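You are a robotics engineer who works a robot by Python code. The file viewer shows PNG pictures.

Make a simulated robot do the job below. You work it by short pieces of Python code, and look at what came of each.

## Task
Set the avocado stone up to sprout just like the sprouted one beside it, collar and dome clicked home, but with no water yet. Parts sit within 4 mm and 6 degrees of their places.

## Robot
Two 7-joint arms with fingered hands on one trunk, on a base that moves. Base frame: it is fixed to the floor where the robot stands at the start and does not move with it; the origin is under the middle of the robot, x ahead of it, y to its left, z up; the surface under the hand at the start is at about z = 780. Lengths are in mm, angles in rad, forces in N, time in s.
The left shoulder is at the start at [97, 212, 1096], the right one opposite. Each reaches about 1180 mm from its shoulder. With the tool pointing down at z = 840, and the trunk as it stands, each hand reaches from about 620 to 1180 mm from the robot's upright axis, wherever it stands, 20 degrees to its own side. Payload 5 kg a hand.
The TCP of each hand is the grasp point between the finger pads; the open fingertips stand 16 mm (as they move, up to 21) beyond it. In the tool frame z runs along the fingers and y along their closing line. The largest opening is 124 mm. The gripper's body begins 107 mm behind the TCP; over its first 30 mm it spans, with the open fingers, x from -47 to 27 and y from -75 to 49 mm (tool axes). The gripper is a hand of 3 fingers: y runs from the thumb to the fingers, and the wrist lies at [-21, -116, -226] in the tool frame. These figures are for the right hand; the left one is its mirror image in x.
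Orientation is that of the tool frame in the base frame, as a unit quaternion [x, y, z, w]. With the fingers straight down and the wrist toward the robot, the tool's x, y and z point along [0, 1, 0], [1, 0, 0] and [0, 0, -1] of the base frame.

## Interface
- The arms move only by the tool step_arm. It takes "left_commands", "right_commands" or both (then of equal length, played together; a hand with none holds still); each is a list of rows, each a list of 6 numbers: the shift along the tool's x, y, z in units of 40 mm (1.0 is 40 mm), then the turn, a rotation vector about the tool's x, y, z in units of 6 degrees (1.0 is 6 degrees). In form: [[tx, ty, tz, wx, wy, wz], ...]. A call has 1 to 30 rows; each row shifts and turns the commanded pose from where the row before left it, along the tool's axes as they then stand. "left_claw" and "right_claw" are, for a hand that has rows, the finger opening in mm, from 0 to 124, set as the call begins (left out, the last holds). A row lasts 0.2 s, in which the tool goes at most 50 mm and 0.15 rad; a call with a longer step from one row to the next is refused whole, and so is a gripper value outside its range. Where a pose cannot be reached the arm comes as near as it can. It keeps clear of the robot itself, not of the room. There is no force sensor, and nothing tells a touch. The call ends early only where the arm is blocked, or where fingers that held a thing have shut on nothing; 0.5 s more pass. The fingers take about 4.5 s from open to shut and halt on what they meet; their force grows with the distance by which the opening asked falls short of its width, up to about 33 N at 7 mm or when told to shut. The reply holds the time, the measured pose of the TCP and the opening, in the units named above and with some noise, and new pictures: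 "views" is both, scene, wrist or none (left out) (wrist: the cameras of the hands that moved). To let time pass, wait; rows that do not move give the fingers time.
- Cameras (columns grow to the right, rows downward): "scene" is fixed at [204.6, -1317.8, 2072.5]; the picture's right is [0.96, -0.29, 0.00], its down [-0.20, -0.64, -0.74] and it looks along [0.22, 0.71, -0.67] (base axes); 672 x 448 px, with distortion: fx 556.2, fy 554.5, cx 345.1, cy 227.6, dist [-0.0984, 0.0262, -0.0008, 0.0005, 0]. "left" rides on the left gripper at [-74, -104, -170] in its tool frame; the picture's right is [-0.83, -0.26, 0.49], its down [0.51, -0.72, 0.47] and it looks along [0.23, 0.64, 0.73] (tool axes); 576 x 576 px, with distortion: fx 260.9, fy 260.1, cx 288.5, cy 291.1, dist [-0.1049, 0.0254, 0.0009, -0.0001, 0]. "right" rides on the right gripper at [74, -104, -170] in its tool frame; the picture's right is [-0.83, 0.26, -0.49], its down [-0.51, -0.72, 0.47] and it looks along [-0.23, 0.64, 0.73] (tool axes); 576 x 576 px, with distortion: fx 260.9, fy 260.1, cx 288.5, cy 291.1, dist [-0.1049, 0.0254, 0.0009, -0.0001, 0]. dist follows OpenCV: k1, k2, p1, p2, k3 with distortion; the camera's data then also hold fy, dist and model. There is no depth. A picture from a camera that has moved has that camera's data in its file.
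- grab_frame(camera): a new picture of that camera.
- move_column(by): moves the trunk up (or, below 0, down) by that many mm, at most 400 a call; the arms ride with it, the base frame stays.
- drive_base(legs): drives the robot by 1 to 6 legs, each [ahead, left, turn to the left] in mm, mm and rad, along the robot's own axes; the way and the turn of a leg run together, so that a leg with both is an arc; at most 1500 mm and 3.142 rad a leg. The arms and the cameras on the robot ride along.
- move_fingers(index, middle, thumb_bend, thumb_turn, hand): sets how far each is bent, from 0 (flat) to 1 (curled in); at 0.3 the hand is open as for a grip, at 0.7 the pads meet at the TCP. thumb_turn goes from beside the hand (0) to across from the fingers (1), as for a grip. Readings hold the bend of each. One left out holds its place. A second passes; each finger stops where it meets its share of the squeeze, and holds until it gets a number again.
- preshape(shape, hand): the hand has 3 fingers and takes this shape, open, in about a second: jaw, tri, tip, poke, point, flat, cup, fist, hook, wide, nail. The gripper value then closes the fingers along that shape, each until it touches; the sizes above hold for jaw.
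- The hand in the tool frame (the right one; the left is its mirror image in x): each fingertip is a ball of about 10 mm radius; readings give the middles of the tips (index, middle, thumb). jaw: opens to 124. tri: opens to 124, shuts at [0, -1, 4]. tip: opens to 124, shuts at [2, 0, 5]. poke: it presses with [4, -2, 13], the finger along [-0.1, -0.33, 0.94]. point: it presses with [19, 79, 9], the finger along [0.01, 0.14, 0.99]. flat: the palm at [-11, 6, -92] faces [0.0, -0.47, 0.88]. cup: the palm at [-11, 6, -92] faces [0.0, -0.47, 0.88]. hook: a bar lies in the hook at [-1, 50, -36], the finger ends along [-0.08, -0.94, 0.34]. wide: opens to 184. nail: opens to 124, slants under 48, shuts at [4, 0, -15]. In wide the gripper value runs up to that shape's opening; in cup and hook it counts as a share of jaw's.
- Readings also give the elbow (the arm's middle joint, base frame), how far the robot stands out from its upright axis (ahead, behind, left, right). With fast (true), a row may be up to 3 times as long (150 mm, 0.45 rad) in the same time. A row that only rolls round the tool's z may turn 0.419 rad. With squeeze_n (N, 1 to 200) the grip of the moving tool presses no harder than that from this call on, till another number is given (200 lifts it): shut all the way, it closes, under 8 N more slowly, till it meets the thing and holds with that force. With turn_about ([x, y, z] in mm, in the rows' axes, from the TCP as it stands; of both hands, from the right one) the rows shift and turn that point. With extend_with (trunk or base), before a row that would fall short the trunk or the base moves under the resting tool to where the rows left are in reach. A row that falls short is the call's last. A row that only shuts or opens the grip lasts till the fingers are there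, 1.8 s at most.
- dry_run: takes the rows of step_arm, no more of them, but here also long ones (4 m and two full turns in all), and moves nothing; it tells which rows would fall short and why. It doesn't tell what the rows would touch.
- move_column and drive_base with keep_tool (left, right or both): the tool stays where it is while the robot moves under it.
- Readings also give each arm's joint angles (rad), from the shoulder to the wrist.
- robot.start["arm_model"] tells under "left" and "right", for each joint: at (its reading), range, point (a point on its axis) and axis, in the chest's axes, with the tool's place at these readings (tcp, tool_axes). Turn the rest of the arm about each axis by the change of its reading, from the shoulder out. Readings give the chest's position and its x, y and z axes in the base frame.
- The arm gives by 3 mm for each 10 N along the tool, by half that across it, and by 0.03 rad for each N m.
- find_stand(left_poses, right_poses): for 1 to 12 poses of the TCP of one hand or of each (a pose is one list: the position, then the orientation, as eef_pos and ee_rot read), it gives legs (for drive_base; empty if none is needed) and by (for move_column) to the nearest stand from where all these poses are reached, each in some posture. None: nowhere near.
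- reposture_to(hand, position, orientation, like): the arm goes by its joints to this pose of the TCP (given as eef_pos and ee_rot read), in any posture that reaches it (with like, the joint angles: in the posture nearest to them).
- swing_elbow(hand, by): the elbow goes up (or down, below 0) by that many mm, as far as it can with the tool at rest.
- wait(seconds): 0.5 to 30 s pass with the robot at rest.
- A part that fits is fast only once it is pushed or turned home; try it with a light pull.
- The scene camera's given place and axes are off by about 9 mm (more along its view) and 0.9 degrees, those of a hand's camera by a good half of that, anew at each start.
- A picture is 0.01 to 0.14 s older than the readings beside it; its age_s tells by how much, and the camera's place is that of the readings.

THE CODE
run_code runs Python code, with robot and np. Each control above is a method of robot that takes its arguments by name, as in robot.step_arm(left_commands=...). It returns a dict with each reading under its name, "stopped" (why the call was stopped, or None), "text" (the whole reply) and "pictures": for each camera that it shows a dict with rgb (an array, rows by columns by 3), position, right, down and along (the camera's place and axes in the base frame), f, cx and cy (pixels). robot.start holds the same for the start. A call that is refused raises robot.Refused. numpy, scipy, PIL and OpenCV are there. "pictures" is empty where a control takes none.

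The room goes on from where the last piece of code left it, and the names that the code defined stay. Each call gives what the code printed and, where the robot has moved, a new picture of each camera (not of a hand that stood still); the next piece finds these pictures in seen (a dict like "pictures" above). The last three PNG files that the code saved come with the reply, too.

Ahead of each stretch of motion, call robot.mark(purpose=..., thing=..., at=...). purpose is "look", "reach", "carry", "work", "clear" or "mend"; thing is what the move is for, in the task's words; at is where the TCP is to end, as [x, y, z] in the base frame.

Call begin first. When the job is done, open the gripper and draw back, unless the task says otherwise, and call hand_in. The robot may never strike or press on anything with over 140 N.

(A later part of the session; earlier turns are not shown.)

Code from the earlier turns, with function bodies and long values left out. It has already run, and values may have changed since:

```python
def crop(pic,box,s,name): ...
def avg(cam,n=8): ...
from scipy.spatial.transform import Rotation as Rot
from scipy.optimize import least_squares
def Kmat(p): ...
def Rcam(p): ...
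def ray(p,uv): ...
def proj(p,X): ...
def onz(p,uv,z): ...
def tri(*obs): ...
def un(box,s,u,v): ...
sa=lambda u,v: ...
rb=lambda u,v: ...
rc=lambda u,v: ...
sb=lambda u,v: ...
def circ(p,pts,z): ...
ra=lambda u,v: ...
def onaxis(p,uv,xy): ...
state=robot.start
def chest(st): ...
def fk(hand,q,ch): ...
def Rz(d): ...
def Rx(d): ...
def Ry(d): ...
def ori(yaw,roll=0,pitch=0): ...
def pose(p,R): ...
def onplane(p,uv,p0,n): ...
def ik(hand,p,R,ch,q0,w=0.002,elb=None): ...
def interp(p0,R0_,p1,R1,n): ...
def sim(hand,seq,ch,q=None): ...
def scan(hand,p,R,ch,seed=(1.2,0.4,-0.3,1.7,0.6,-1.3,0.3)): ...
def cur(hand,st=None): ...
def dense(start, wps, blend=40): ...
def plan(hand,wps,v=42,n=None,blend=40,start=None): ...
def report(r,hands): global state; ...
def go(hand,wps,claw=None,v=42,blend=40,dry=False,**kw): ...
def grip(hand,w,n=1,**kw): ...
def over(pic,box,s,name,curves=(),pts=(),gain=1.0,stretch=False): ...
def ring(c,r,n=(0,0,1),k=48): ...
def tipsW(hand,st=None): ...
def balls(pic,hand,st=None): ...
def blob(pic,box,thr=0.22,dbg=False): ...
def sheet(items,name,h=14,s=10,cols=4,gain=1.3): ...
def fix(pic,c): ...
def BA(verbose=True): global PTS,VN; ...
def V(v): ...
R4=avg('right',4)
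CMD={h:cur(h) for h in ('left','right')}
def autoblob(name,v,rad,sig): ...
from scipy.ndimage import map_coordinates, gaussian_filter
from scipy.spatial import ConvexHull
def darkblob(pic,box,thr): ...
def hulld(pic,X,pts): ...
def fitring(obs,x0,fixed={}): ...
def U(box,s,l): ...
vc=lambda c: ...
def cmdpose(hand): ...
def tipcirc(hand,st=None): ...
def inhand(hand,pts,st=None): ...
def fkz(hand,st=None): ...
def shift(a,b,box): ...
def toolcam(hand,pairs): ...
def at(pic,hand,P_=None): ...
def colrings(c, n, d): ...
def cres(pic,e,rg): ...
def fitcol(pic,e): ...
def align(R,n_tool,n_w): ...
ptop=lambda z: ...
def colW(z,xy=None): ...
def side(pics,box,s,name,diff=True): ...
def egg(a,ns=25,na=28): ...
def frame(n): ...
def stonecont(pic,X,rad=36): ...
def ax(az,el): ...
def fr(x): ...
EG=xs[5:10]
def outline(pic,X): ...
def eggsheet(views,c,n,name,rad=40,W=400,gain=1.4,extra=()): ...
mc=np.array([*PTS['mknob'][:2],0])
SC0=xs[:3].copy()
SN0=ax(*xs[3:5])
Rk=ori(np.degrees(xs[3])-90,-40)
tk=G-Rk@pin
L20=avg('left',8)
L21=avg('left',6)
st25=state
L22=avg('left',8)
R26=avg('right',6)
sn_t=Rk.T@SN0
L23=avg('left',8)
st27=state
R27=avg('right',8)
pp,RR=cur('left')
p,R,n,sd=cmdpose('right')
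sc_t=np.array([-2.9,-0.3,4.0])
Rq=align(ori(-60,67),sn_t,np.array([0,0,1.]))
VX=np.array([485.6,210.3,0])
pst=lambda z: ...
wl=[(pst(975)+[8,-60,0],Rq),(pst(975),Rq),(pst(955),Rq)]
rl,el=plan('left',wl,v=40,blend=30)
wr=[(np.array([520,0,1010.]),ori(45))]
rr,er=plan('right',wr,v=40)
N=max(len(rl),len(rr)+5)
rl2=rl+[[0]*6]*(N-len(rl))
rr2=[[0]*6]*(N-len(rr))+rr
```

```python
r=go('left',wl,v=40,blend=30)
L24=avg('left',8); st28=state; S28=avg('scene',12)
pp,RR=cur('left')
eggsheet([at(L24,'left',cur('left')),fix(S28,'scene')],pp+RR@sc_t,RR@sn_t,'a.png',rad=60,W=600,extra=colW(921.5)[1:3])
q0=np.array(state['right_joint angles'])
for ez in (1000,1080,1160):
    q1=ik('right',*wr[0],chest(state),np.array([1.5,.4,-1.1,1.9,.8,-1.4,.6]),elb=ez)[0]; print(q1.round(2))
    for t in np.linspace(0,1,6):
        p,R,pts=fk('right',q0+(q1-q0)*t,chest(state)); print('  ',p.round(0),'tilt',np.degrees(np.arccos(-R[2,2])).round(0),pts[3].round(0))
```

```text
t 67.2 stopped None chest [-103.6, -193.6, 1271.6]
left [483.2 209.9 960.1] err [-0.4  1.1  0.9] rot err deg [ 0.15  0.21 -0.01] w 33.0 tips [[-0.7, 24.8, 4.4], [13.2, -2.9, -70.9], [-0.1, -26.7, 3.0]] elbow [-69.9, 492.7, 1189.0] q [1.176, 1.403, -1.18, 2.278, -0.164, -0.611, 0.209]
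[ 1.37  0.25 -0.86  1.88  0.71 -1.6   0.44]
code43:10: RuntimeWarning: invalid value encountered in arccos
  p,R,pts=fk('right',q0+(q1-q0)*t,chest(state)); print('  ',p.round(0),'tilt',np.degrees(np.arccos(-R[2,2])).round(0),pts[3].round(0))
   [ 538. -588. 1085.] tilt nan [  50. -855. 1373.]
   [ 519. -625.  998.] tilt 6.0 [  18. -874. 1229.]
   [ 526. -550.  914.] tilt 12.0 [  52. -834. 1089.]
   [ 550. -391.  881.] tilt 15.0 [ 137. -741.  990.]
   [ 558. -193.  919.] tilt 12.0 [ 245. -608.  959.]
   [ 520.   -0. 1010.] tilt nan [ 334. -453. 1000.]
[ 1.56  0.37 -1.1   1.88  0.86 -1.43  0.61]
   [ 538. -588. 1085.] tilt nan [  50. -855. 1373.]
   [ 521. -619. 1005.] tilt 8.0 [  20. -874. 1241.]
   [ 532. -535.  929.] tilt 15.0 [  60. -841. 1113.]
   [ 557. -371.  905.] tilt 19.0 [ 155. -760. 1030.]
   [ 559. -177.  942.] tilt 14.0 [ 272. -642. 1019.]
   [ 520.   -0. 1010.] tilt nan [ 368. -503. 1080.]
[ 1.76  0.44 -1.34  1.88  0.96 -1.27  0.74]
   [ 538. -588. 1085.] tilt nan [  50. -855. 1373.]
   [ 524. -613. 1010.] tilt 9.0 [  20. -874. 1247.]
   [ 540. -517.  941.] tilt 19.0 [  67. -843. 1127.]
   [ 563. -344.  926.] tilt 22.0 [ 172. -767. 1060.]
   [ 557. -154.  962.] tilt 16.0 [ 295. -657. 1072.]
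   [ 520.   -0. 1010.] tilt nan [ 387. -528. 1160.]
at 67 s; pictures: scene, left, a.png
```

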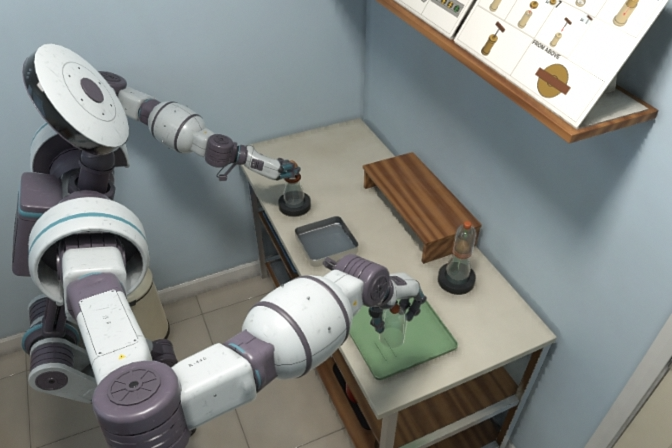

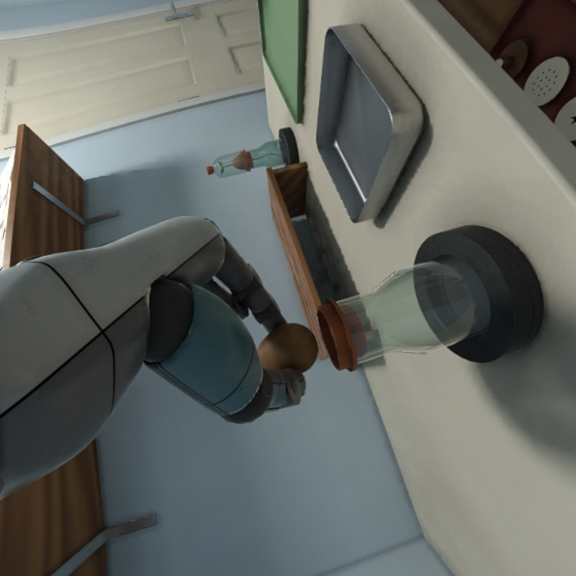

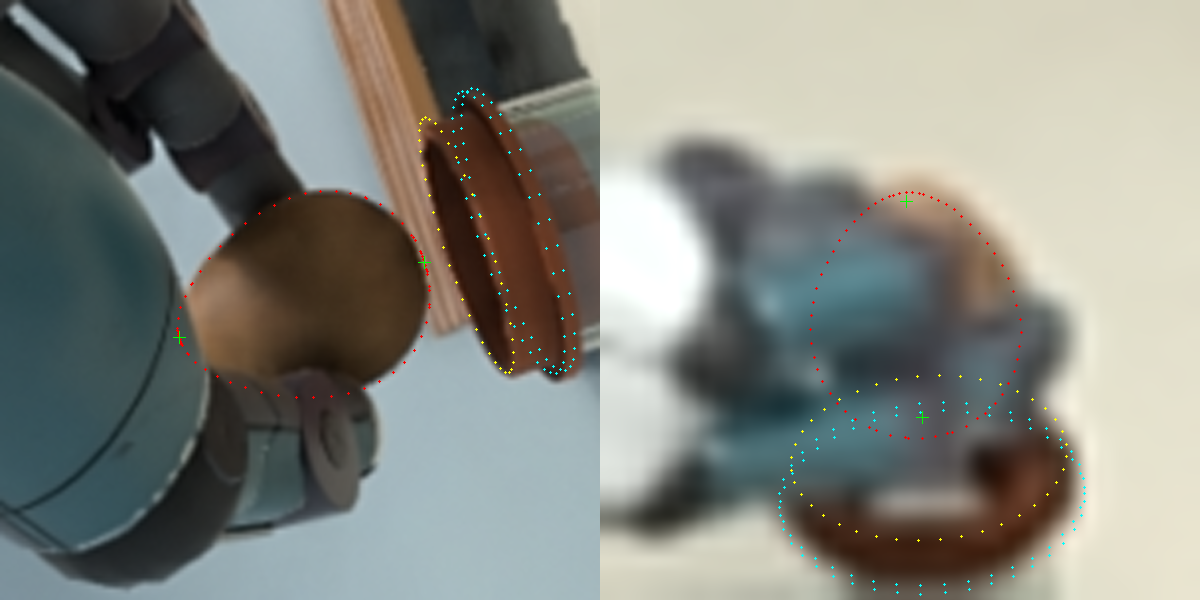

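```python
def edges(pic,X,search=3.0,n=60,chan='rg',thr=0.0):
    uv=proj(pic,X); P_=uv[ConvexHull(uv).vertices]; P_=np.vstack([P_,P_[:1]]); s=np.r_[0,np.cumsum(np.linalg.norm(np.diff(P_,axis=0),axis=1))]
    u=np.linspace(0,s[-1],n,endpoint=False); Q=np.c_[np.interp(u,s,P_[:,0]),np.interp(u,s,P_[:,1])]
    T=np.roll(Q,-1,0)-np.roll(Q,1,0); N=np.c_[T[:,1],-T[:,0]]; N/=np.linalg.norm(N,axis=1)[:,None]; N*=np.sign(((Q-Q.mean(0))*N).sum(1))[:,None]
    a=np.asarray(pic['rgb'],float); t=np.arange(-search,search+.01,.1); out=[];oc=[]
    for q,nn in zip(Q,N):
        pts=q+np.outer(t,nn); prof=np.stack([map_coordinates(a[...,k],[pts[:,1],pts[:,0]],order=1) for k in range(3)],1)
        g=np.linalg.norm(gaussian_filter(prof,(6,0),order=(1,0),mode='nearest'),axis=1); i=g.argmax()
        out.append(pts[i]); o=pts[i]+2*nn; oc.append([map_coordinates(a[...,k],[[o[1]],[o[0]]],order=1)[0] for k in range(3)])
    return np.array(out),np.array(oc)
def fitegg(obs,c,n):
    F=frame(n); E=egg(EG,37,40)
    def f(x):
        X=x[:3]+E@frame(n+F[:,:2]@x[3:5]).T; o=x[5:].reshape(-1,2)
        return np.concatenate([hulld(p,X,e+o[i]) for i,(p,e,w) in enumerate(obs)]+[o[i]*w for i,(p,e,w) in enumerate(obs)]+[(x[:3]-c)*0.1,x[3:5]*1.0])
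    s=least_squares(f,[*c,0,0]+[0,0]*len(obs),loss='cauchy',f_scale=0.5,x_scale='jac'); n2=n+F[:,:2]@s.x[3:5]; n2/=np.linalg.norm(n2)
    print('c',s.x[:3].round(1),'n',n2.round(3),'change deg',np.degrees(np.arccos(min(1,n2@n))).round(1),'res',np.median(abs(s.fun)).round(2),'off',s.x[5:].round(1),[len(o[1]) for o in obs]); return s.x[:3],n2
def totool(pic,P_):
    p,R=P_; q=dict(pic); q['position']=R.T@(pic['position']-p); q['right'],q['down'],q['along']=Rcam(pic)@R; return q
X=sc_t+egg(EG)@frame(sn_t).T
T23=at(L23,'left'); TR27=totool(fix(R27,'right'),cur('left',st27)); T24=at(L24,'left')
def sel(pic,X,fn):
    e,o=edges(pic,X); return e[fn(o)]
green=lambda o:(o[:,1]>o[:,0]+3)&(o[:,1]>o[:,2]+12)
e23=sel(T23,X,green); e27=sel(TR27,X,green); e24=sel(T24,X,lambda o:(o[:,2]>100)&(o[:,2]>o[:,0]+8))
c1,n1=fitegg([(T23,e23,10),(TR27,e27,.5)],sc_t,sn_t)
c2,n2=fitegg([(T24,e24,10),(TR27,e27,.5)],sc_t,sn_t)
print(sn_t)
W24=at(L24,'left',CMD['left'])
over(W24,(245,285,375,385),9,'a.png',colW(921.5)[1:3]+[outline(W24,CMD['left'][0]+(c2+egg(EG)@frame(n2).T)@Rq.T)],gain=1.8)
```

```text
c [-2.5  0.3  4.3] n [ 0.931  0.017 -0.365] change deg 2.0 res 0.14 off [-0.   0.   0.3 -0. ] [33, 34]
c [-2.1  0.7  5. ] n [ 0.928  0.005 -0.371] change deg 1.4 res 0.11 off [-0.   0.   0.4  0. ] [17, 34]
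[ 9.19517982e-01  1.34519747e-16 -3.93047937e-01]
at 67 s; pictures: a.png
```

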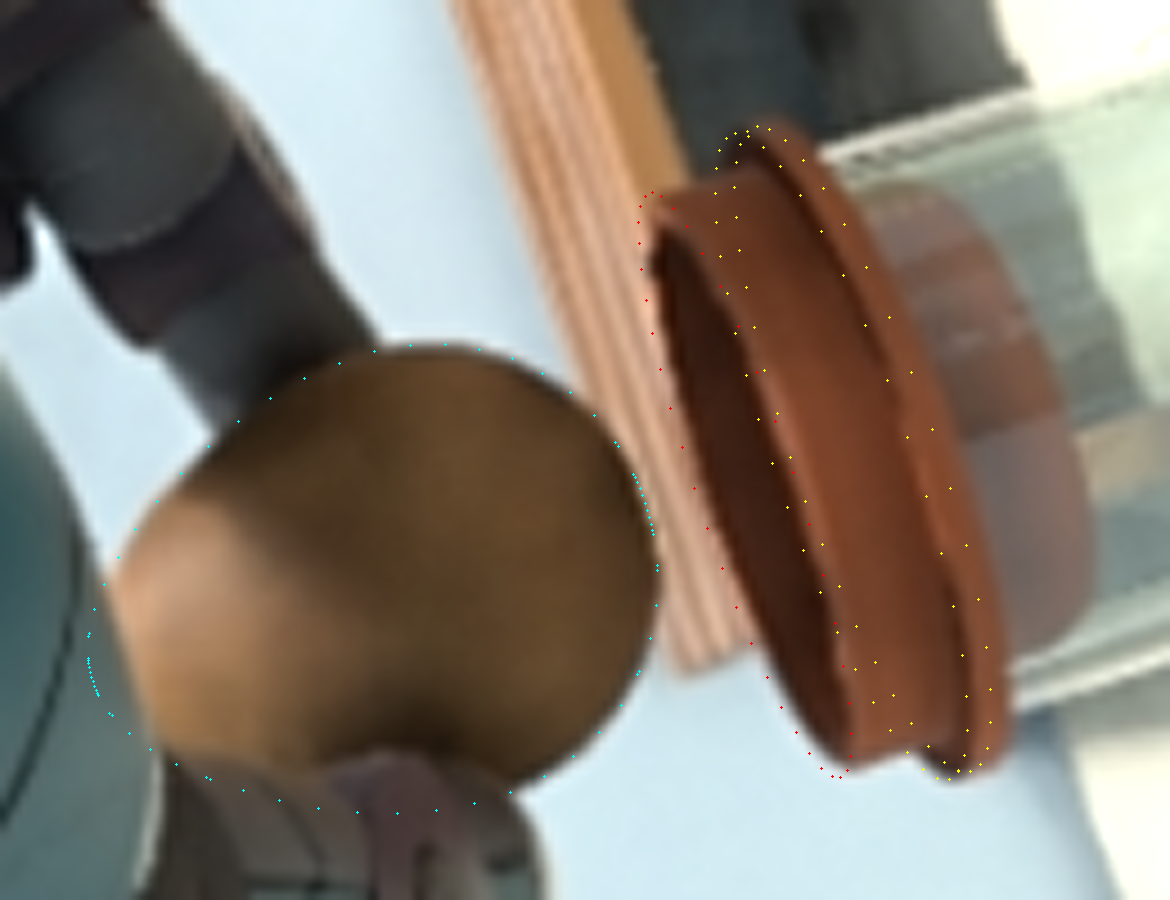

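```python
sc_t=np.array([-2.4,0.4,4.4]); sn_t=np.array([.927,.008,-.375]); sn_t/=np.linalg.norm(sn_t)
Rq=align(ori(-60,67),sn_t,np.array([0,0,1.]))
r=go('left',[(pst(940),Rq),(pst(927),Rq)],v=9,blend=5)
L25=avg('left',8); st29=state; S29=avg('scene',12)
W=at(L25,'left',CMD['left']); pp,RR=CMD['left']
over(W,(235,290,365,390),9,'a.png',colW(920.5)[1:3]+[outline(W,pp+(c2+egg(EG)@frame(n2).T)@RR.T)],gain=1.8)
print(inhand('left',sc_t))
```

```text
t 68.6 stopped None chest [-104.1, -193.6, 1271.7]
left [481.8 209.3 933. ] err [-0.8  0.2  2.1] rot err deg [0.22 0.28 0.1 ] w 33.4 tips [[-0.7, 24.8, 4.4], [13.2, -2.9, -70.9], [-1.4, -26.6, 2.4]] elbow [-66.3, 488.6, 1173.9] q [1.11, 1.377, -1.175, 2.248, -0.302, -0.611, 0.293]
[484.74714191 210.53634726 929.11853121]
at 69 s; pictures: scene, left, a.png
```

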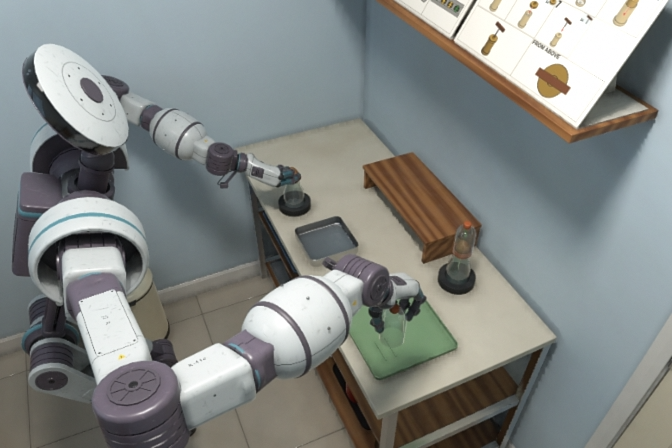

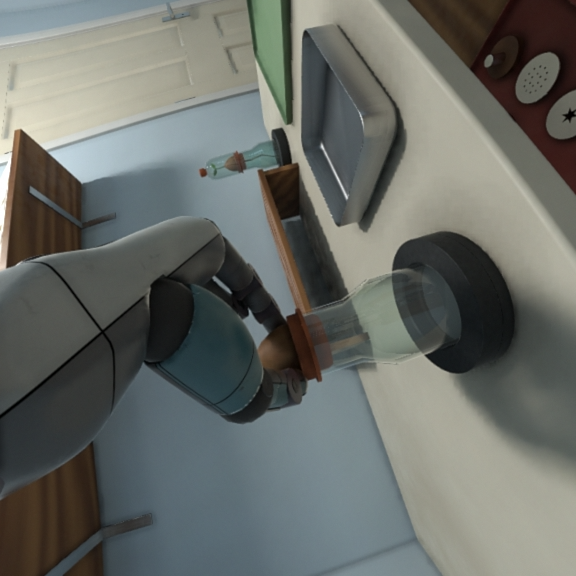

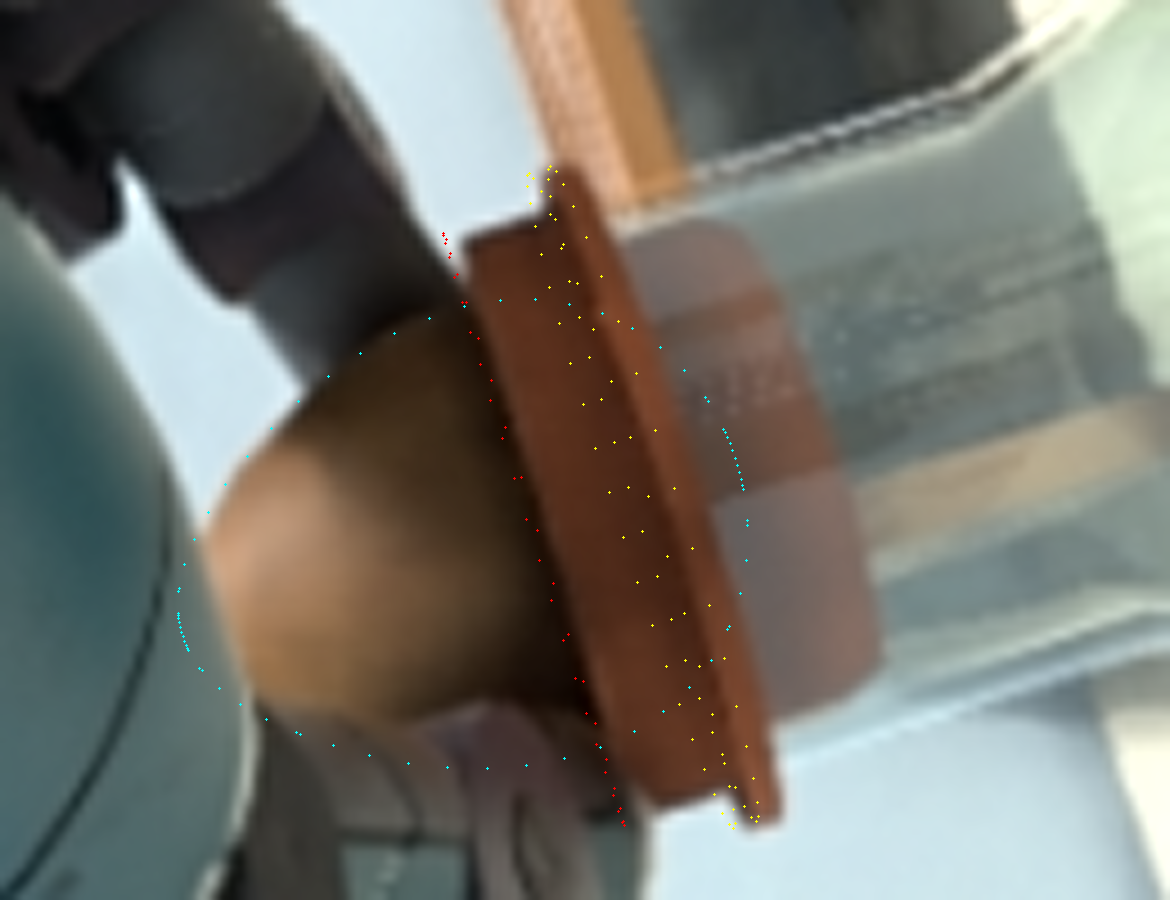

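```python
robot.mark(purpose='clear',thing='avocado stone',at=list(CMD['left'][0]))
r=grip('left',70)
L26=avg('left',8); st30=state; S30=avg('scene',16)
W=at(L26,'left',CMD['left']); up=np.array([0,0,1.])
over(W,(235,290,365,390),9,'a.png',colW(920.5)[1:3]+[outline(W,VX+[0,0,927]+egg(EG)@frame(up).T)],gain=1.8)
eggsheet([fix(S30,'scene')],VX+[0,0,928],up,'b.png',rad=70,W=600,extra=colW(921.5)[1:3])
eggsheet([fix(L20,'left'),fix(L22,'left')],mc+[0,0,929],up,'c.png',rad=50,W=600,extra=colW(922,mc)[1:3])
```

```text
t 70.3 stopped None chest [-103.8, -193.6, 1271.6]
left [482.9 210.4 932.9] err [0.3 1.3 2. ] rot err deg [0.21 0.35 0.08] w 69.2 tips [[0.2, 43.5, 5.0], [13.5, -3.6, -56.9], [-0.1, -46.7, 4.3]] elbow [-66.3, 488.6, 1173.9] q [1.108, 1.375, -1.175, 2.246, -0.302, -0.611, 0.293]
at 70 s; pictures: scene, left, a.png, b.png, c.png
```

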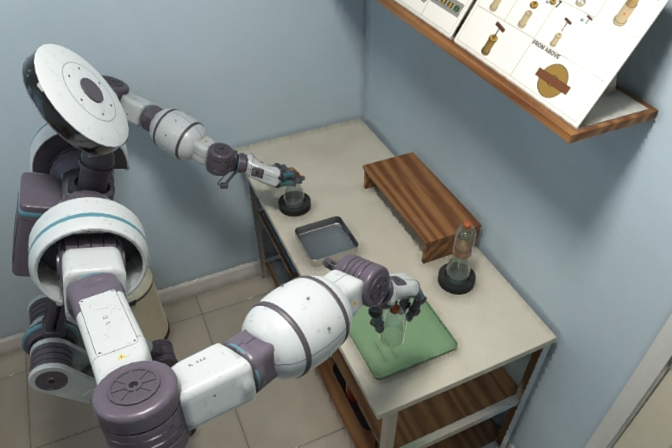

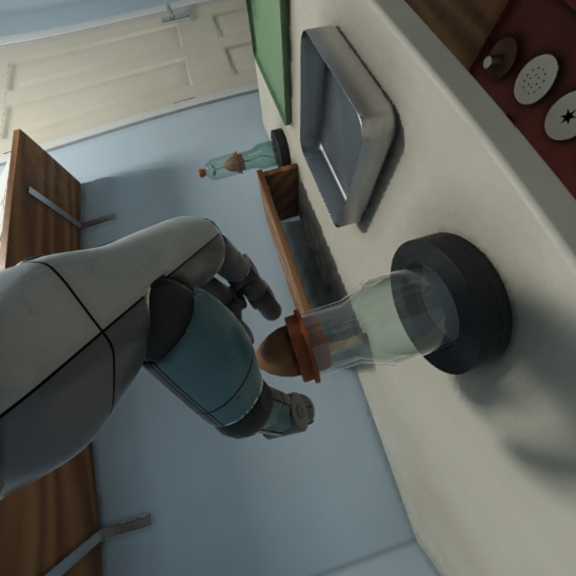

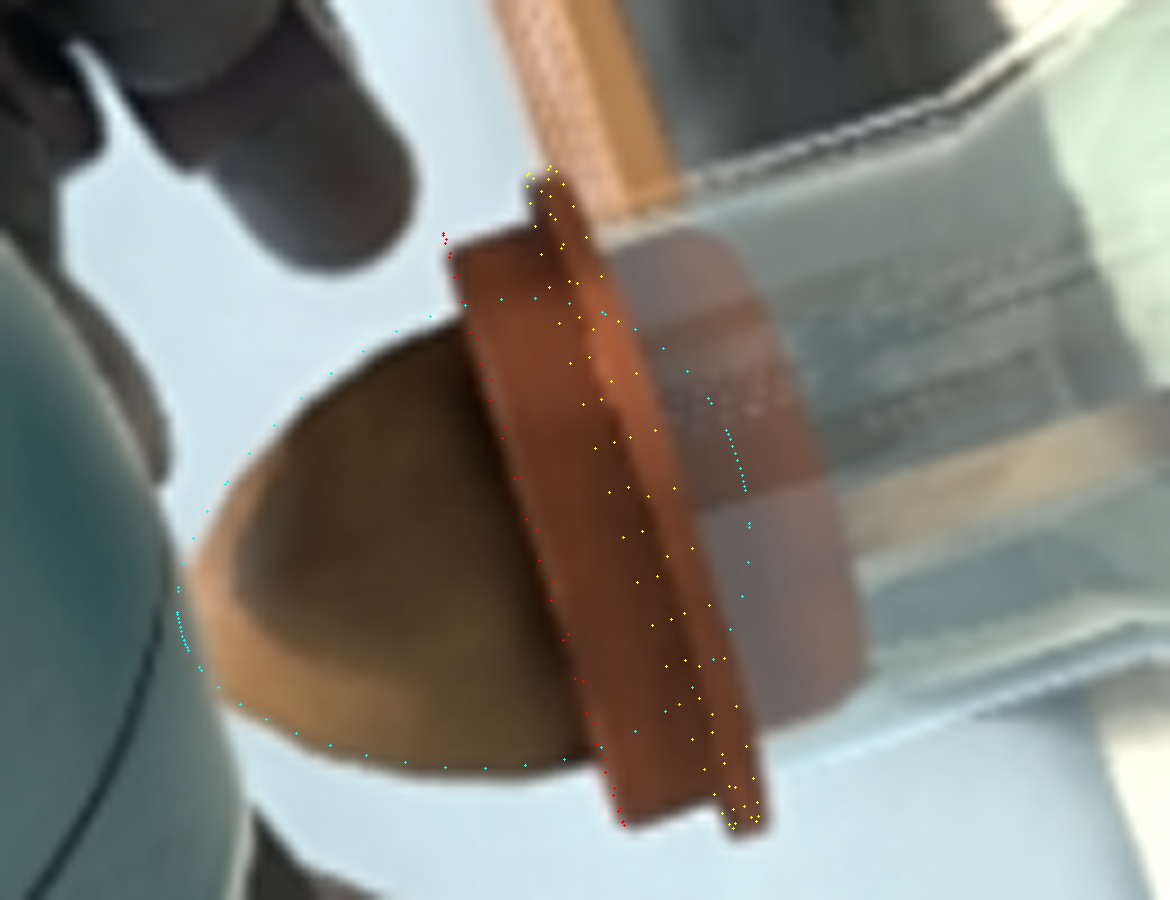

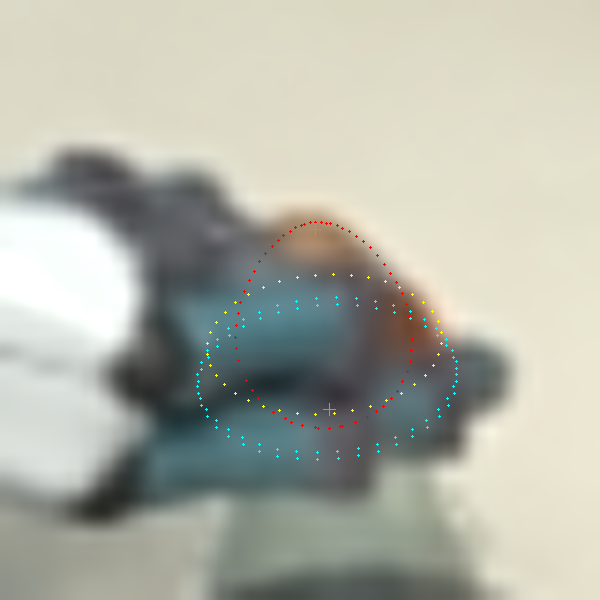

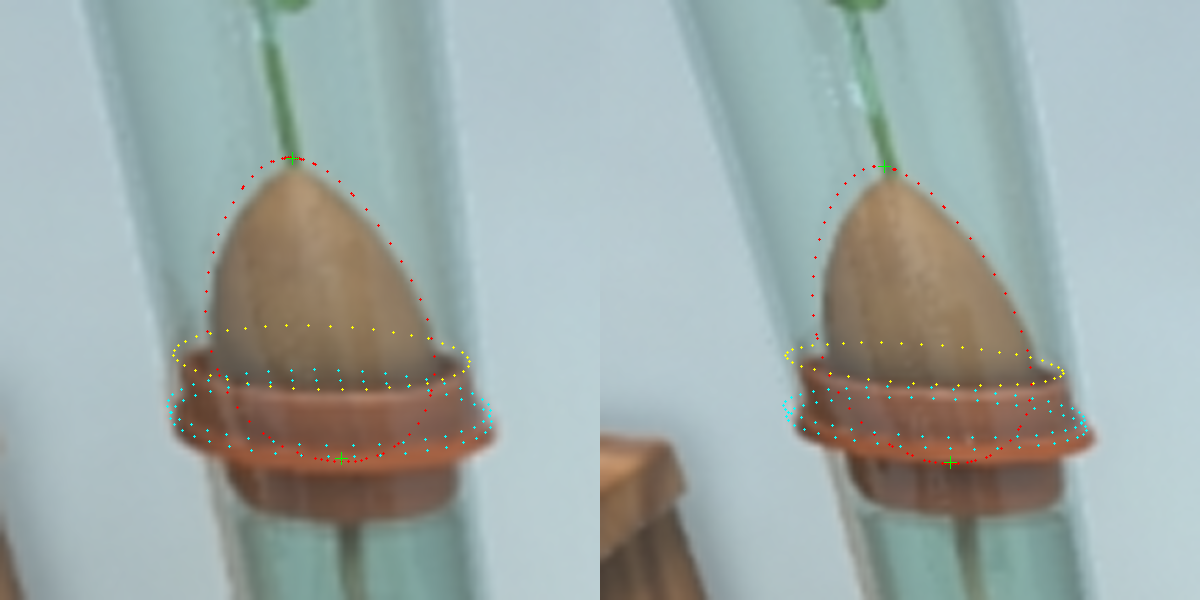

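```python
Sf=fix(S30,'scene')
over(Sf,(120,80,300,310),5,'a.png',[ring(np.array(state['left_elbow']),70,np.array(state['left_elbow'])-Sf['position'])])
print([onz(Sf,a,0).round(0) for a in [(2,356),(165,303),(258,275)]],[onz(Sf,a,781).round(0) for a in [(234,149),(360,117)]])
p0=CMD['left'][0]
wl=[(p0-Rq[:,2]*65+[0,0,-15],Rq),(np.array([385,240,950.]),Rz(-8)@Rq),(np.array([420,350,955.]),Rz(-25)@Rq)]
sim('left',[(str(i),*w) for i,w in enumerate(wl)],chest(state),state['left_joint angles'])
go('left',wl,dry=True)
```

```text
[array([-874.,  505.,    0.]), array([-119.,  613.,    0.]), array([352., 665.,   0.])] [array([333., 647., 781.]), array([905., 731., 781.])]
left 0 err 0.0 elbow [ -83.  492. 1185.] q [ 1.05  1.42 -1.19  2.38 -0.39 -0.72  0.34] margin 0.13 j4
left 1 err 0.0 elbow [-153.  496. 1280.] q [ 1.03  1.67 -1.25  2.35 -0.84 -0.43  0.82] margin 0.16 j4
left 2 err 0.1 elbow [-145.  494. 1321.] q [ 0.67  1.74 -0.85  1.96 -2.53 -0.47  2.53] margin 0.33 j5
8 rows; DRY: every row is in reach
left fingertips at the last pose, as now bent (base frame): [[429.0, 306.0, 955.0], [372.0, 350.0, 990.0], [420.0, 397.0, 955.0]]
at 70 s; pictures: scene, a.png
```

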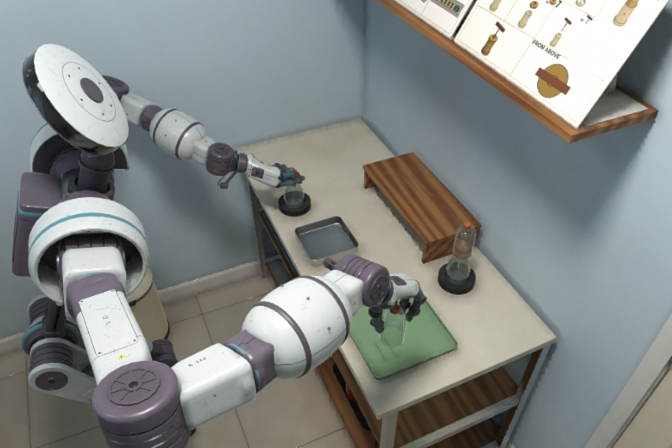

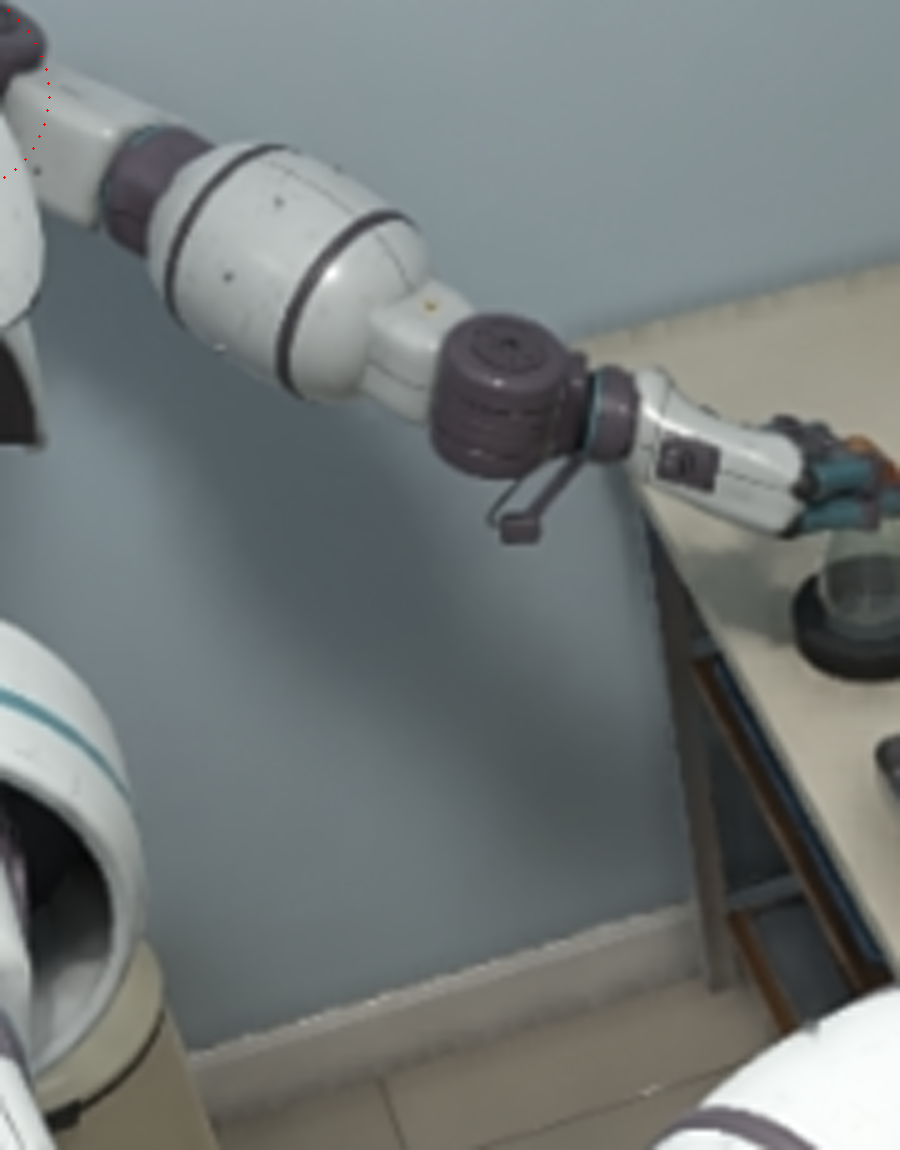

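```python
wl=[(p0+[-8,-4,62],Rq),(np.array([470,310,995.]),Rq),(np.array([470,410,975.]),Rq)]
sim('left',[(str(i),*w) for i,w in enumerate(wl)],chest(state),state['left_joint angles'])
robot.mark(purpose='carry',thing='dome',at=[484,212,975])
r=robot.swing_elbow(hand='right',by=-280); report(r,['right'])
p,R,n,sd=cmdpose('right'); print(p.round(1),sd); CMD['right']=(p,R)
Rf=ori(50); dc=np.array([-3,0,0.])
pdm=lambda z:VX+[0,0,z]-Rf@dc
wr=[(pdm(1062)+[0,-20,0],Rf),(pdm(1040),Rf)]
rl,el=plan('left',wl,v=36,blend=25); rr,er=plan('right',wr,v=42,blend=25)
N=len(rr); rl2=rl+[[0]*6]*(N-len(rl))
print(len(rl),N,robot.dry_run(left_commands=rl2,right_commands=rr)['text'])
sim('right',[('a',*wr[0]),('b',*wr[1]),('c',pdm(970),Rf)],chest(state),state['right_joint angles'])
```

```text
left 0 err 0.0 elbow [ -77.  494. 1202.] q [ 1.19  1.43 -1.15  2.33 -0.14 -0.63  0.2 ] margin 0.18 j4
left 1 err 0.0 elbow [-131.  498. 1258.] q [ 1.17  1.6  -1.15  2.2  -0.31 -0.38  0.44] margin 0.31 j4
left 2 err 0.1 elbow [-151.  496. 1272.] q [ 1.28  1.65 -1.31  2.01 -0.94 -0.2   1.08] margin 0.50 j4
t 74.1 stopped None chest [-102.9, -191.9, 1270.3]
right [ 536.8 -588.7 1083.9] err [-1.2 -0.9  1. ] rot err deg [-0.11 -0.03  0.1 ] w 49.0 tips [[9.4, 34.3, 4.9], [-14.7, 34.8, 5.2], [-0.3, -36.9, 3.1]] elbow [52.8, -869.5, 1267.7] q [-1.098, 1.644, 1.642, 1.997, 1.447, -1.038, 0.276]
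[ 538.  -588.1 1083.3] 0.34348755553050486
10 22 right hand would fall short: row 15, 16, 17, 18, 19, 20, 21, 22 (row 15: joint 2 at its end (1 is at the shoulder); short by 39.0 mm and 0.017 rad; another posture of the arm reaches the last pose; with extend_with the robot looks for a place from which the rows are in reach)
left fingertips at the last pose, as now bent (base frame): [[496.0, 374.0, 975.0], [427.0, 390.0, 1010.0], [450.0, 452.0, 975.0]]
right fingertips at the last pose, as now bent (base frame): [[497.0, 244.0, 1035.0], [517.0, 230.0, 1035.0], [459.0, 184.0, 1036.0]]
right a err 194.2 elbow [ 378. -588. 1252.] q [-1.15  2.57  1.56  2.04  0.99 -0.76  0.93] margin 0.00 j1
right b err 212.1 elbow [ 378. -588. 1250.] q [-1.15  2.57  1.52  2.04  0.95 -0.71  0.97] margin 0.00 j1
right c err 218.5 elbow [ 378. -588. 1247.] q [-1.15  2.57  1.41  2.03  0.86 -0.64  1.03] margin 0.00 j1
at 74 s; pictures: scene
```

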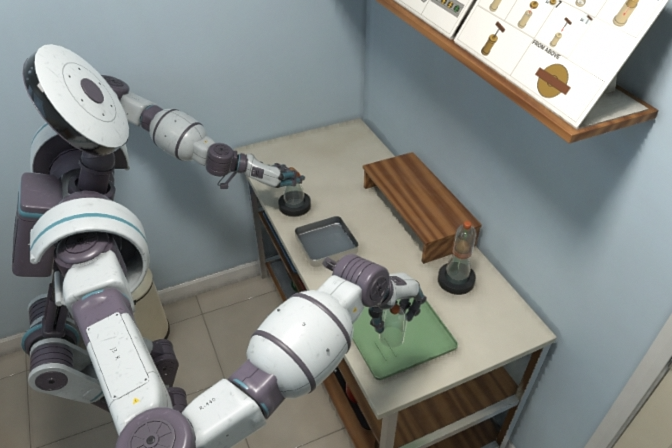

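```python
q0=np.array(state['right_joint angles'])
for P_,yw in [((530,-300,1075),33),((515,-100,1065),42),((500,40,1060),47)]:
  for ez in (1080,1170,1260):
    q1=ik('right',np.array(P_,float),ori(yw),chest(state),np.array([1.5,.4,-1.1,1.9,.8,-1.4,.6]),elb=ez)[0]
    tr=[fk('right',q0+(q1-q0)*t,chest(state)) for t in np.linspace(0,1,11)]
    ps=np.array([t[0] for t in tr]); print(P_,ez,q1.round(2),'min',ps.min(0).round(0),'max',ps.max(0).round(0),'tilt',max(np.degrees(np.arccos(min(1,-t[1][2,2]))) for t in tr).round(0),'elb zmin',min(t[2][3][2] for t in tr).round(0))
```

```text
(530, -300, 1075) 1080 [ 1.35  0.84 -0.65  2.13  1.06 -1.54  0.48] min [ 463. -696.  993.] max [ 538. -300. 1086.] tilt 11.0 elb zmin 1036.0
(530, -300, 1075) 1170 [ 1.62  0.99 -1.01  2.13  1.16 -1.33  0.58] min [ 485. -664. 1011.] max [ 538. -300. 1084.] tilt 12.0 elb zmin 1101.0
(530, -300, 1075) 1260 [ 1.99  1.06 -1.45  2.13  1.23 -1.13  0.67] min [ 500. -639. 1020.] max [ 538. -300. 1083.] tilt 15.0 elb zmin 1138.0
(515, -100, 1065) 1080 [ 1.53  0.51 -0.92  2.03  0.94 -1.56  0.58] min [ 449. -730.  913.] max [ 538. -100. 1083.] tilt 21.0 elb zmin 968.0
(515, -100, 1065) 1170 [ 1.75  0.62 -1.2   2.03  1.06 -1.36  0.7 ] min [ 473. -699.  944.] max [ 542. -100. 1083.] tilt 24.0 elb zmin 1011.0
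(515, -100, 1065) 1260 [ 2.    0.67 -1.49  2.03  1.14 -1.17  0.81] min [ 487. -678.  965.] max [ 547. -100. 1083.] tilt 28.0 elb zmin 1043.0
(500, 40, 1060) 1080 [ 1.58  0.25 -1.02  1.87  0.85 -1.55  0.59] min [ 437. -768.  845.] max [ 555.   40. 1083.] tilt 29.0 elb zmin 915.0
(500, 40, 1060) 1170 [ 1.79  0.35 -1.26  1.87  1.   -1.36  0.73] min [ 461. -735.  888.] max [ 561.   40. 1083.] tilt 32.0 elb zmin 955.0
(500, 40, 1060) 1260 [ 2.    0.39 -1.51  1.87  1.11 -1.17  0.85] min [ 478. -713.  914.] max [ 569.   40. 1083.] tilt 37.0 elb zmin 980.0
at 74 s; pictures: none, as the robot has not moved
```

```python
r=robot.reposture_to(hand='right',position=[530,-300,1075],orientation=pose((0,0,0),ori(33))[3:],like=[1.62,0.99,-1.01,2.13,1.16,-1.33,0.58]); CMD['right']=(np.array([530,-300,1075.]),ori(33)); report(r,['right'])
p,R,n,sd=cmdpose('right'); print(p.round(1),sd); CMD['right']=(p,R)
R30=avg('right',6); st31=state
wl=[(p0+[-8,-4,62],Rq),(np.array([475,310,995.]),Rq),(np.array([485,405,978.]),Rq)]
rl,el=plan('left',wl,v=40,blend=25); rr,er=plan('right',wr,v=38,blend=25)
rr2=[[0]*6]*2+rr; N=len(rr2); rl2=rl+[[0]*6]*(N-len(rl))
t=robot.dry_run(left_commands=rl2,right_commands=rr2)['text']; print(len(rl),N,t)
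over(at(R30,'right'),(200,260,360,440),5,'a.png',[ring((-3,0,65),30)],gain=1.3)
```

```text
Traceback (most recent call last):
  File "code50", line 2, in <module>
    r=robot.reposture_to(hand='right',position=[530,-300,1075],orientation=pose((0,0,0),ori(33))[3:],like=[1.62,0.99,-1.01,2.13,1.16,-1.33,0.58]); CMD['right']=(np.array([530,-300,1075.]),ori(33)); report(r,['right'])
Refused: it found no way there; nothing moved
at 74 s; pictures: scene
```

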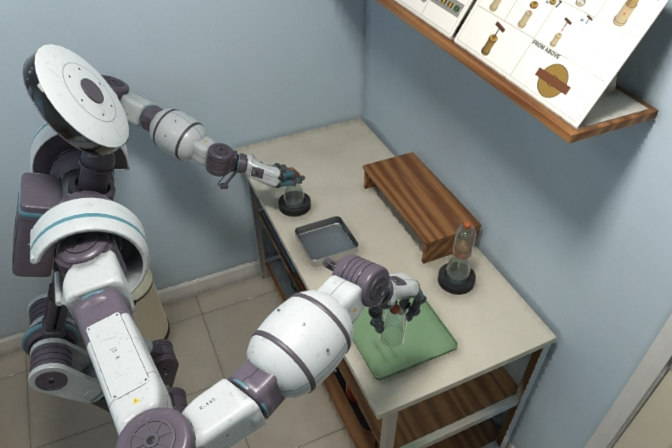

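```python
for P_,yw in [((530,-330,1030),32),((535,-400,1050),29),((535,-460,1065),26)]:
  for ez in (1100,1170,1240):
    q1=ik('right',np.array(P_,float),ori(yw),chest(state),np.array([1.4,1.1,-.8,2.1,1.2,-1.2,.5]),elb=ez)[0]
    tr=[fk('right',q0+(q1-q0)*t,chest(state)) for t in np.linspace(0,1,11)]
    ps=np.array([t[0] for t in tr]); print(P_,ez,q1.round(2),'min',ps.min(0).round(0),'max',ps.max(0).round(0),'tilt',max(np.degrees(np.arccos(min(1,-t[1][2,2]))) for t in tr).round(0),'elb zmin',min(t[2][3][2] for t in tr).round(0))
```

```text
(530, -330, 1030) 1100 [ 1.33  0.97 -0.75  2.14  1.06 -1.38  0.49] min [ 476. -678.  982.] max [ 538. -330. 1083.] tilt 8.0 elb zmin 1071.0
(530, -330, 1030) 1170 [ 1.58  1.07 -1.07  2.14  1.12 -1.22  0.57] min [ 490. -655.  994.] max [ 538. -330. 1083.] tilt 10.0 elb zmin 1118.0
(530, -330, 1030) 1240 [ 1.9   1.12 -1.46  2.14  1.17 -1.07  0.65] min [ 501. -637. 1000.] max [ 538. -330. 1083.] tilt 12.0 elb zmin 1147.0
(535, -400, 1050) 1100 [ 1.22  1.04 -0.56  2.12  1.12 -1.4   0.4 ] min [ 479. -677. 1012.] max [ 538. -400. 1086.] tilt 6.0 elb zmin 1086.0
(535, -400, 1050) 1170 [ 1.46  1.17 -0.89  2.12  1.19 -1.24  0.48] min [ 495. -650. 1021.] max [ 538. -400. 1084.] tilt 6.0 elb zmin 1141.0
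(535, -400, 1050) 1240 [ 1.86  1.24 -1.36  2.12  1.25 -1.08  0.54] min [ 506. -631. 1025.] max [ 538. -400. 1083.] tilt 8.0 elb zmin 1178.0
(535, -460, 1065) 1100 [ 1.1   1.1  -0.39  2.1   1.17 -1.42  0.34] min [ 481. -681. 1035.] max [ 538. -460. 1089.] tilt 4.0 elb zmin 1095.0
(535, -460, 1065) 1170 [ 1.32  1.24 -0.7   2.1   1.24 -1.26  0.41] min [ 498. -649. 1044.] max [ 538. -460. 1087.] tilt 4.0 elb zmin 1158.0
(535, -460, 1065) 1240 [ 1.79  1.33 -1.25  2.1   1.3  -1.1   0.46] min [ 510. -627. 1046.] max [ 538. -460. 1085.] tilt 5.0 elb zmin 1203.0
at 74 s; pictures: none, as the robot has not moved
```

```python
r=robot.reposture_to(hand='right',position=[535,-400,1050],orientation=pose((0,0,0),ori(29))[3:],like=[1.46,1.17,-0.89,2.12,1.19,-1.24,0.48]); CMD['right']=(np.array([535,-400,1050.]),ori(29)); report(r,['right'])
p,R,n,sd=cmdpose('right'); print(p.round(1),sd); CMD['right']=(p,R)
R30=avg('right',6); st31=state
wl=[(p0+[-8,-4,62],Rq),(np.array([475,310,995.]),Rq),(np.array([485,405,978.]),Rq)]
wr=[(pdm(1052)+[0,-25,0],Rf),(pdm(1036),Rf)]
rl,el=plan('left',wl,v=40,blend=25); rr,er=plan('right',wr,v=40,blend=25)
rr2=rr; N=len(rr2); rl2=rl+[[0]*6]*(N-len(rl))
t=robot.dry_run(left_commands=rl2,right_commands=rr2)['text']; print(len(rl),N,t)
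over(at(R30,'right'),(200,260,360,440),5,'a.png',[ring((-3,0,65),30)],gain=1.3)
side([R4,R30],(215,285,335,415),4,'b.png')
```

```text
t 83.2 stopped None chest [-103.5, -194.0, 1269.8]
right [ 535.  -401.4 1049.7] err [ 0.  -1.4 -0.3] rot err deg [ 0.1  -0.06 -0.02] w 49.0 tips [[8.1, 34.1, 5.1], [-15.2, 33.8, 5.2], [1.1, -38.2, 3.2]] elbow [172.9, -807.6, 1163.3] q [1.428, 1.155, -0.85, 2.119, 1.182, -1.255, 0.471]
[ 535.2 -399.9 1050.2] 0.3300938331577313
9 18 every row is in reach
left fingertips at the last pose, as now bent (base frame): [[511.0, 369.0, 978.0], [442.0, 385.0, 1013.0], [465.0, 448.0, 978.0]]
right fingertips at the last pose, as now bent (base frame): [[498.0, 243.0, 1031.0], [516.0, 229.0, 1031.0], [458.0, 184.0, 1033.0]]
at 83 s; pictures: scene, right, a.png, b.png
```

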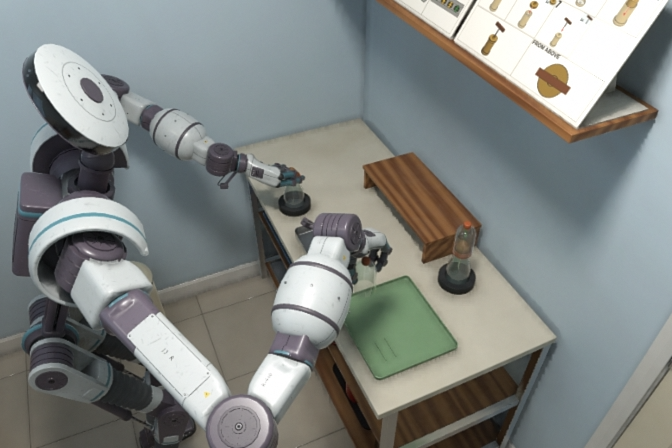

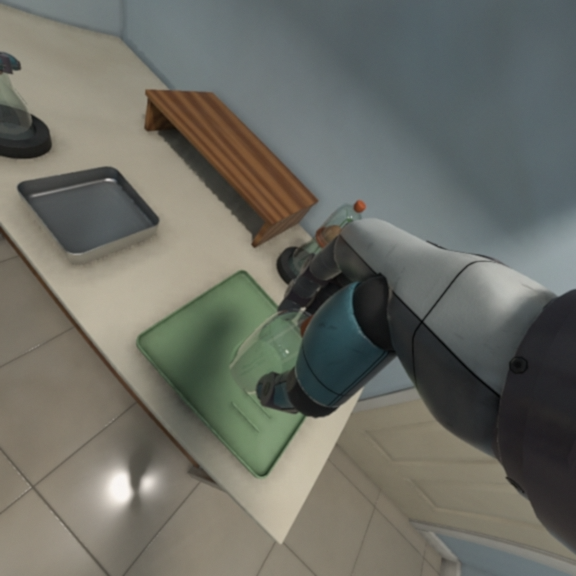

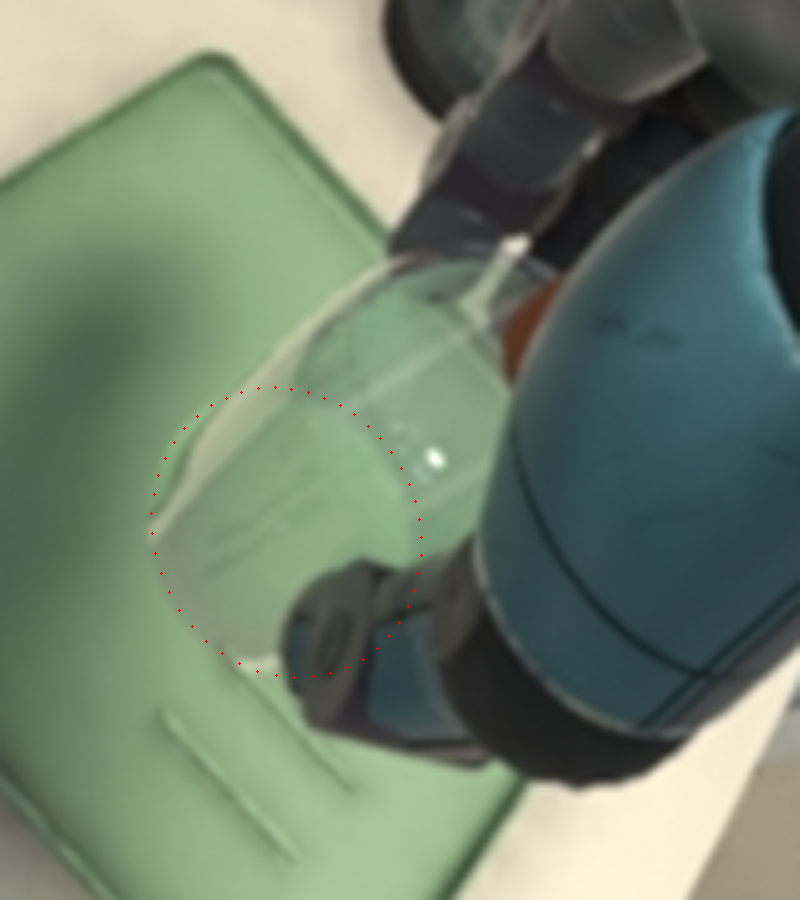

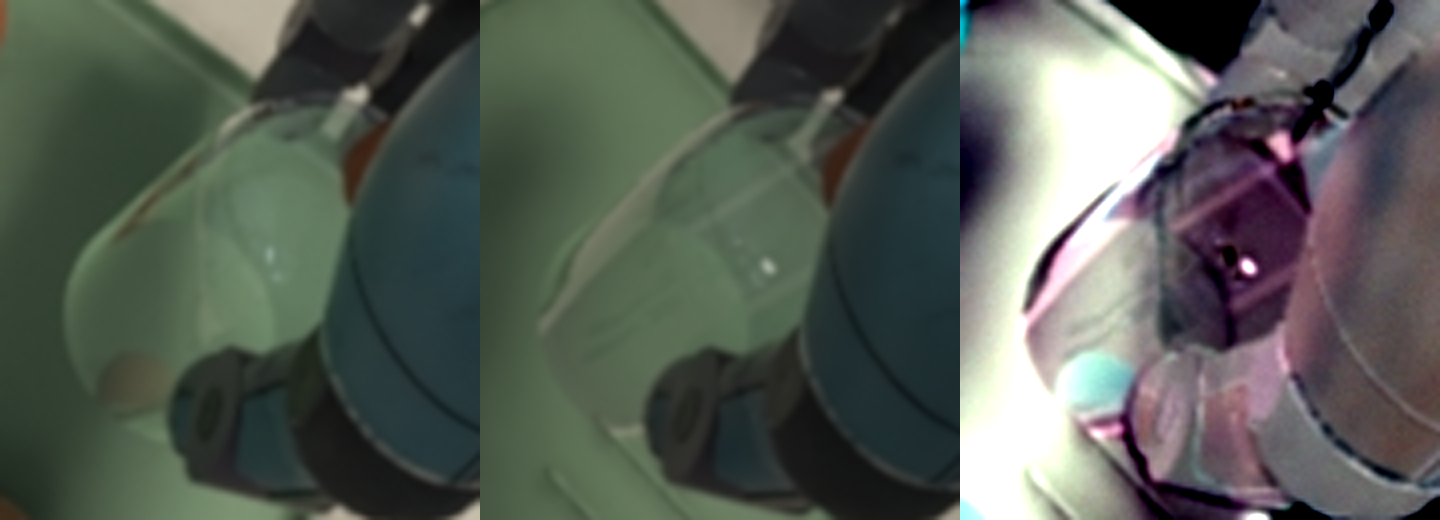

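```python
wr=[(pdm(1040)+[12,-80,0],Rf)]
rl,el=plan('left',wl,v=40,blend=20); rr,er=plan('right',wr,v=38,blend=25)
rr2=rr; N=len(rr2); rl2=rl+[[0]*6]*(N-len(rl))
t=robot.dry_run(left_commands=rl2,right_commands=rr2)['text']; print(len(rl),N,t)
if 'every row' in t:
    r=robot.step_arm(left_commands=rl2,right_commands=rr2); CMD['left']=el; CMD['right']=er; report(r,['left','right'])
    L27=avg('left',8); R31=avg('right',8); S31=avg('scene',8); st32=state
    WL=at(L27,'left',cur('left')); WR=at(R31,'right',cur('right'))
    eggsheet([WL,WR,fix(S31,'scene')],VX+[0,0,928],up,'a.png',rad=48,W=500,extra=colW(921.5)[1:3])
```

```text
9 17 every row is in reach
left fingertips at the last pose, as now bent (base frame): [[511.0, 369.0, 978.0], [441.0, 385.0, 1013.0], [465.0, 448.0, 978.0]]
right fingertips at the last pose, as now bent (base frame): [[511.0, 163.0, 1035.0], [529.0, 149.0, 1035.0], [470.0, 104.0, 1037.0]]
t 87.1 stopped None chest [-103.4, -194.0, 1269.6]
left [483.2 405.5 979.6] err [-1.8  0.5  1.6] rot err deg [-0.09 -0.16  0.08] w 69.7 tips [[0.2, 43.5, 5.0], [13.5, -3.6, -56.9], [-0.4, -45.7, 3.5]] elbow [-139.6, 497.8, 1266.0] q [1.229, 1.627, -1.227, 2.0, -0.803, -0.183, 0.948]
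right [ 495.8  132.1 1038.6] err [ 0.5 -0.1 -1.4] rot err deg [ 0.   -0.   -0.35] w 49.0 tips [[8.1, 34.1, 5.1], [-15.2, 33.8, 5.2], [1.1, -38.2, 3.2]] elbow [390.2, -384.8, 1113.3] q [1.665, 0.126, -1.171, 1.698, 0.862, -1.426, 0.627]
at 87 s; pictures: scene, right, left, a.png
```

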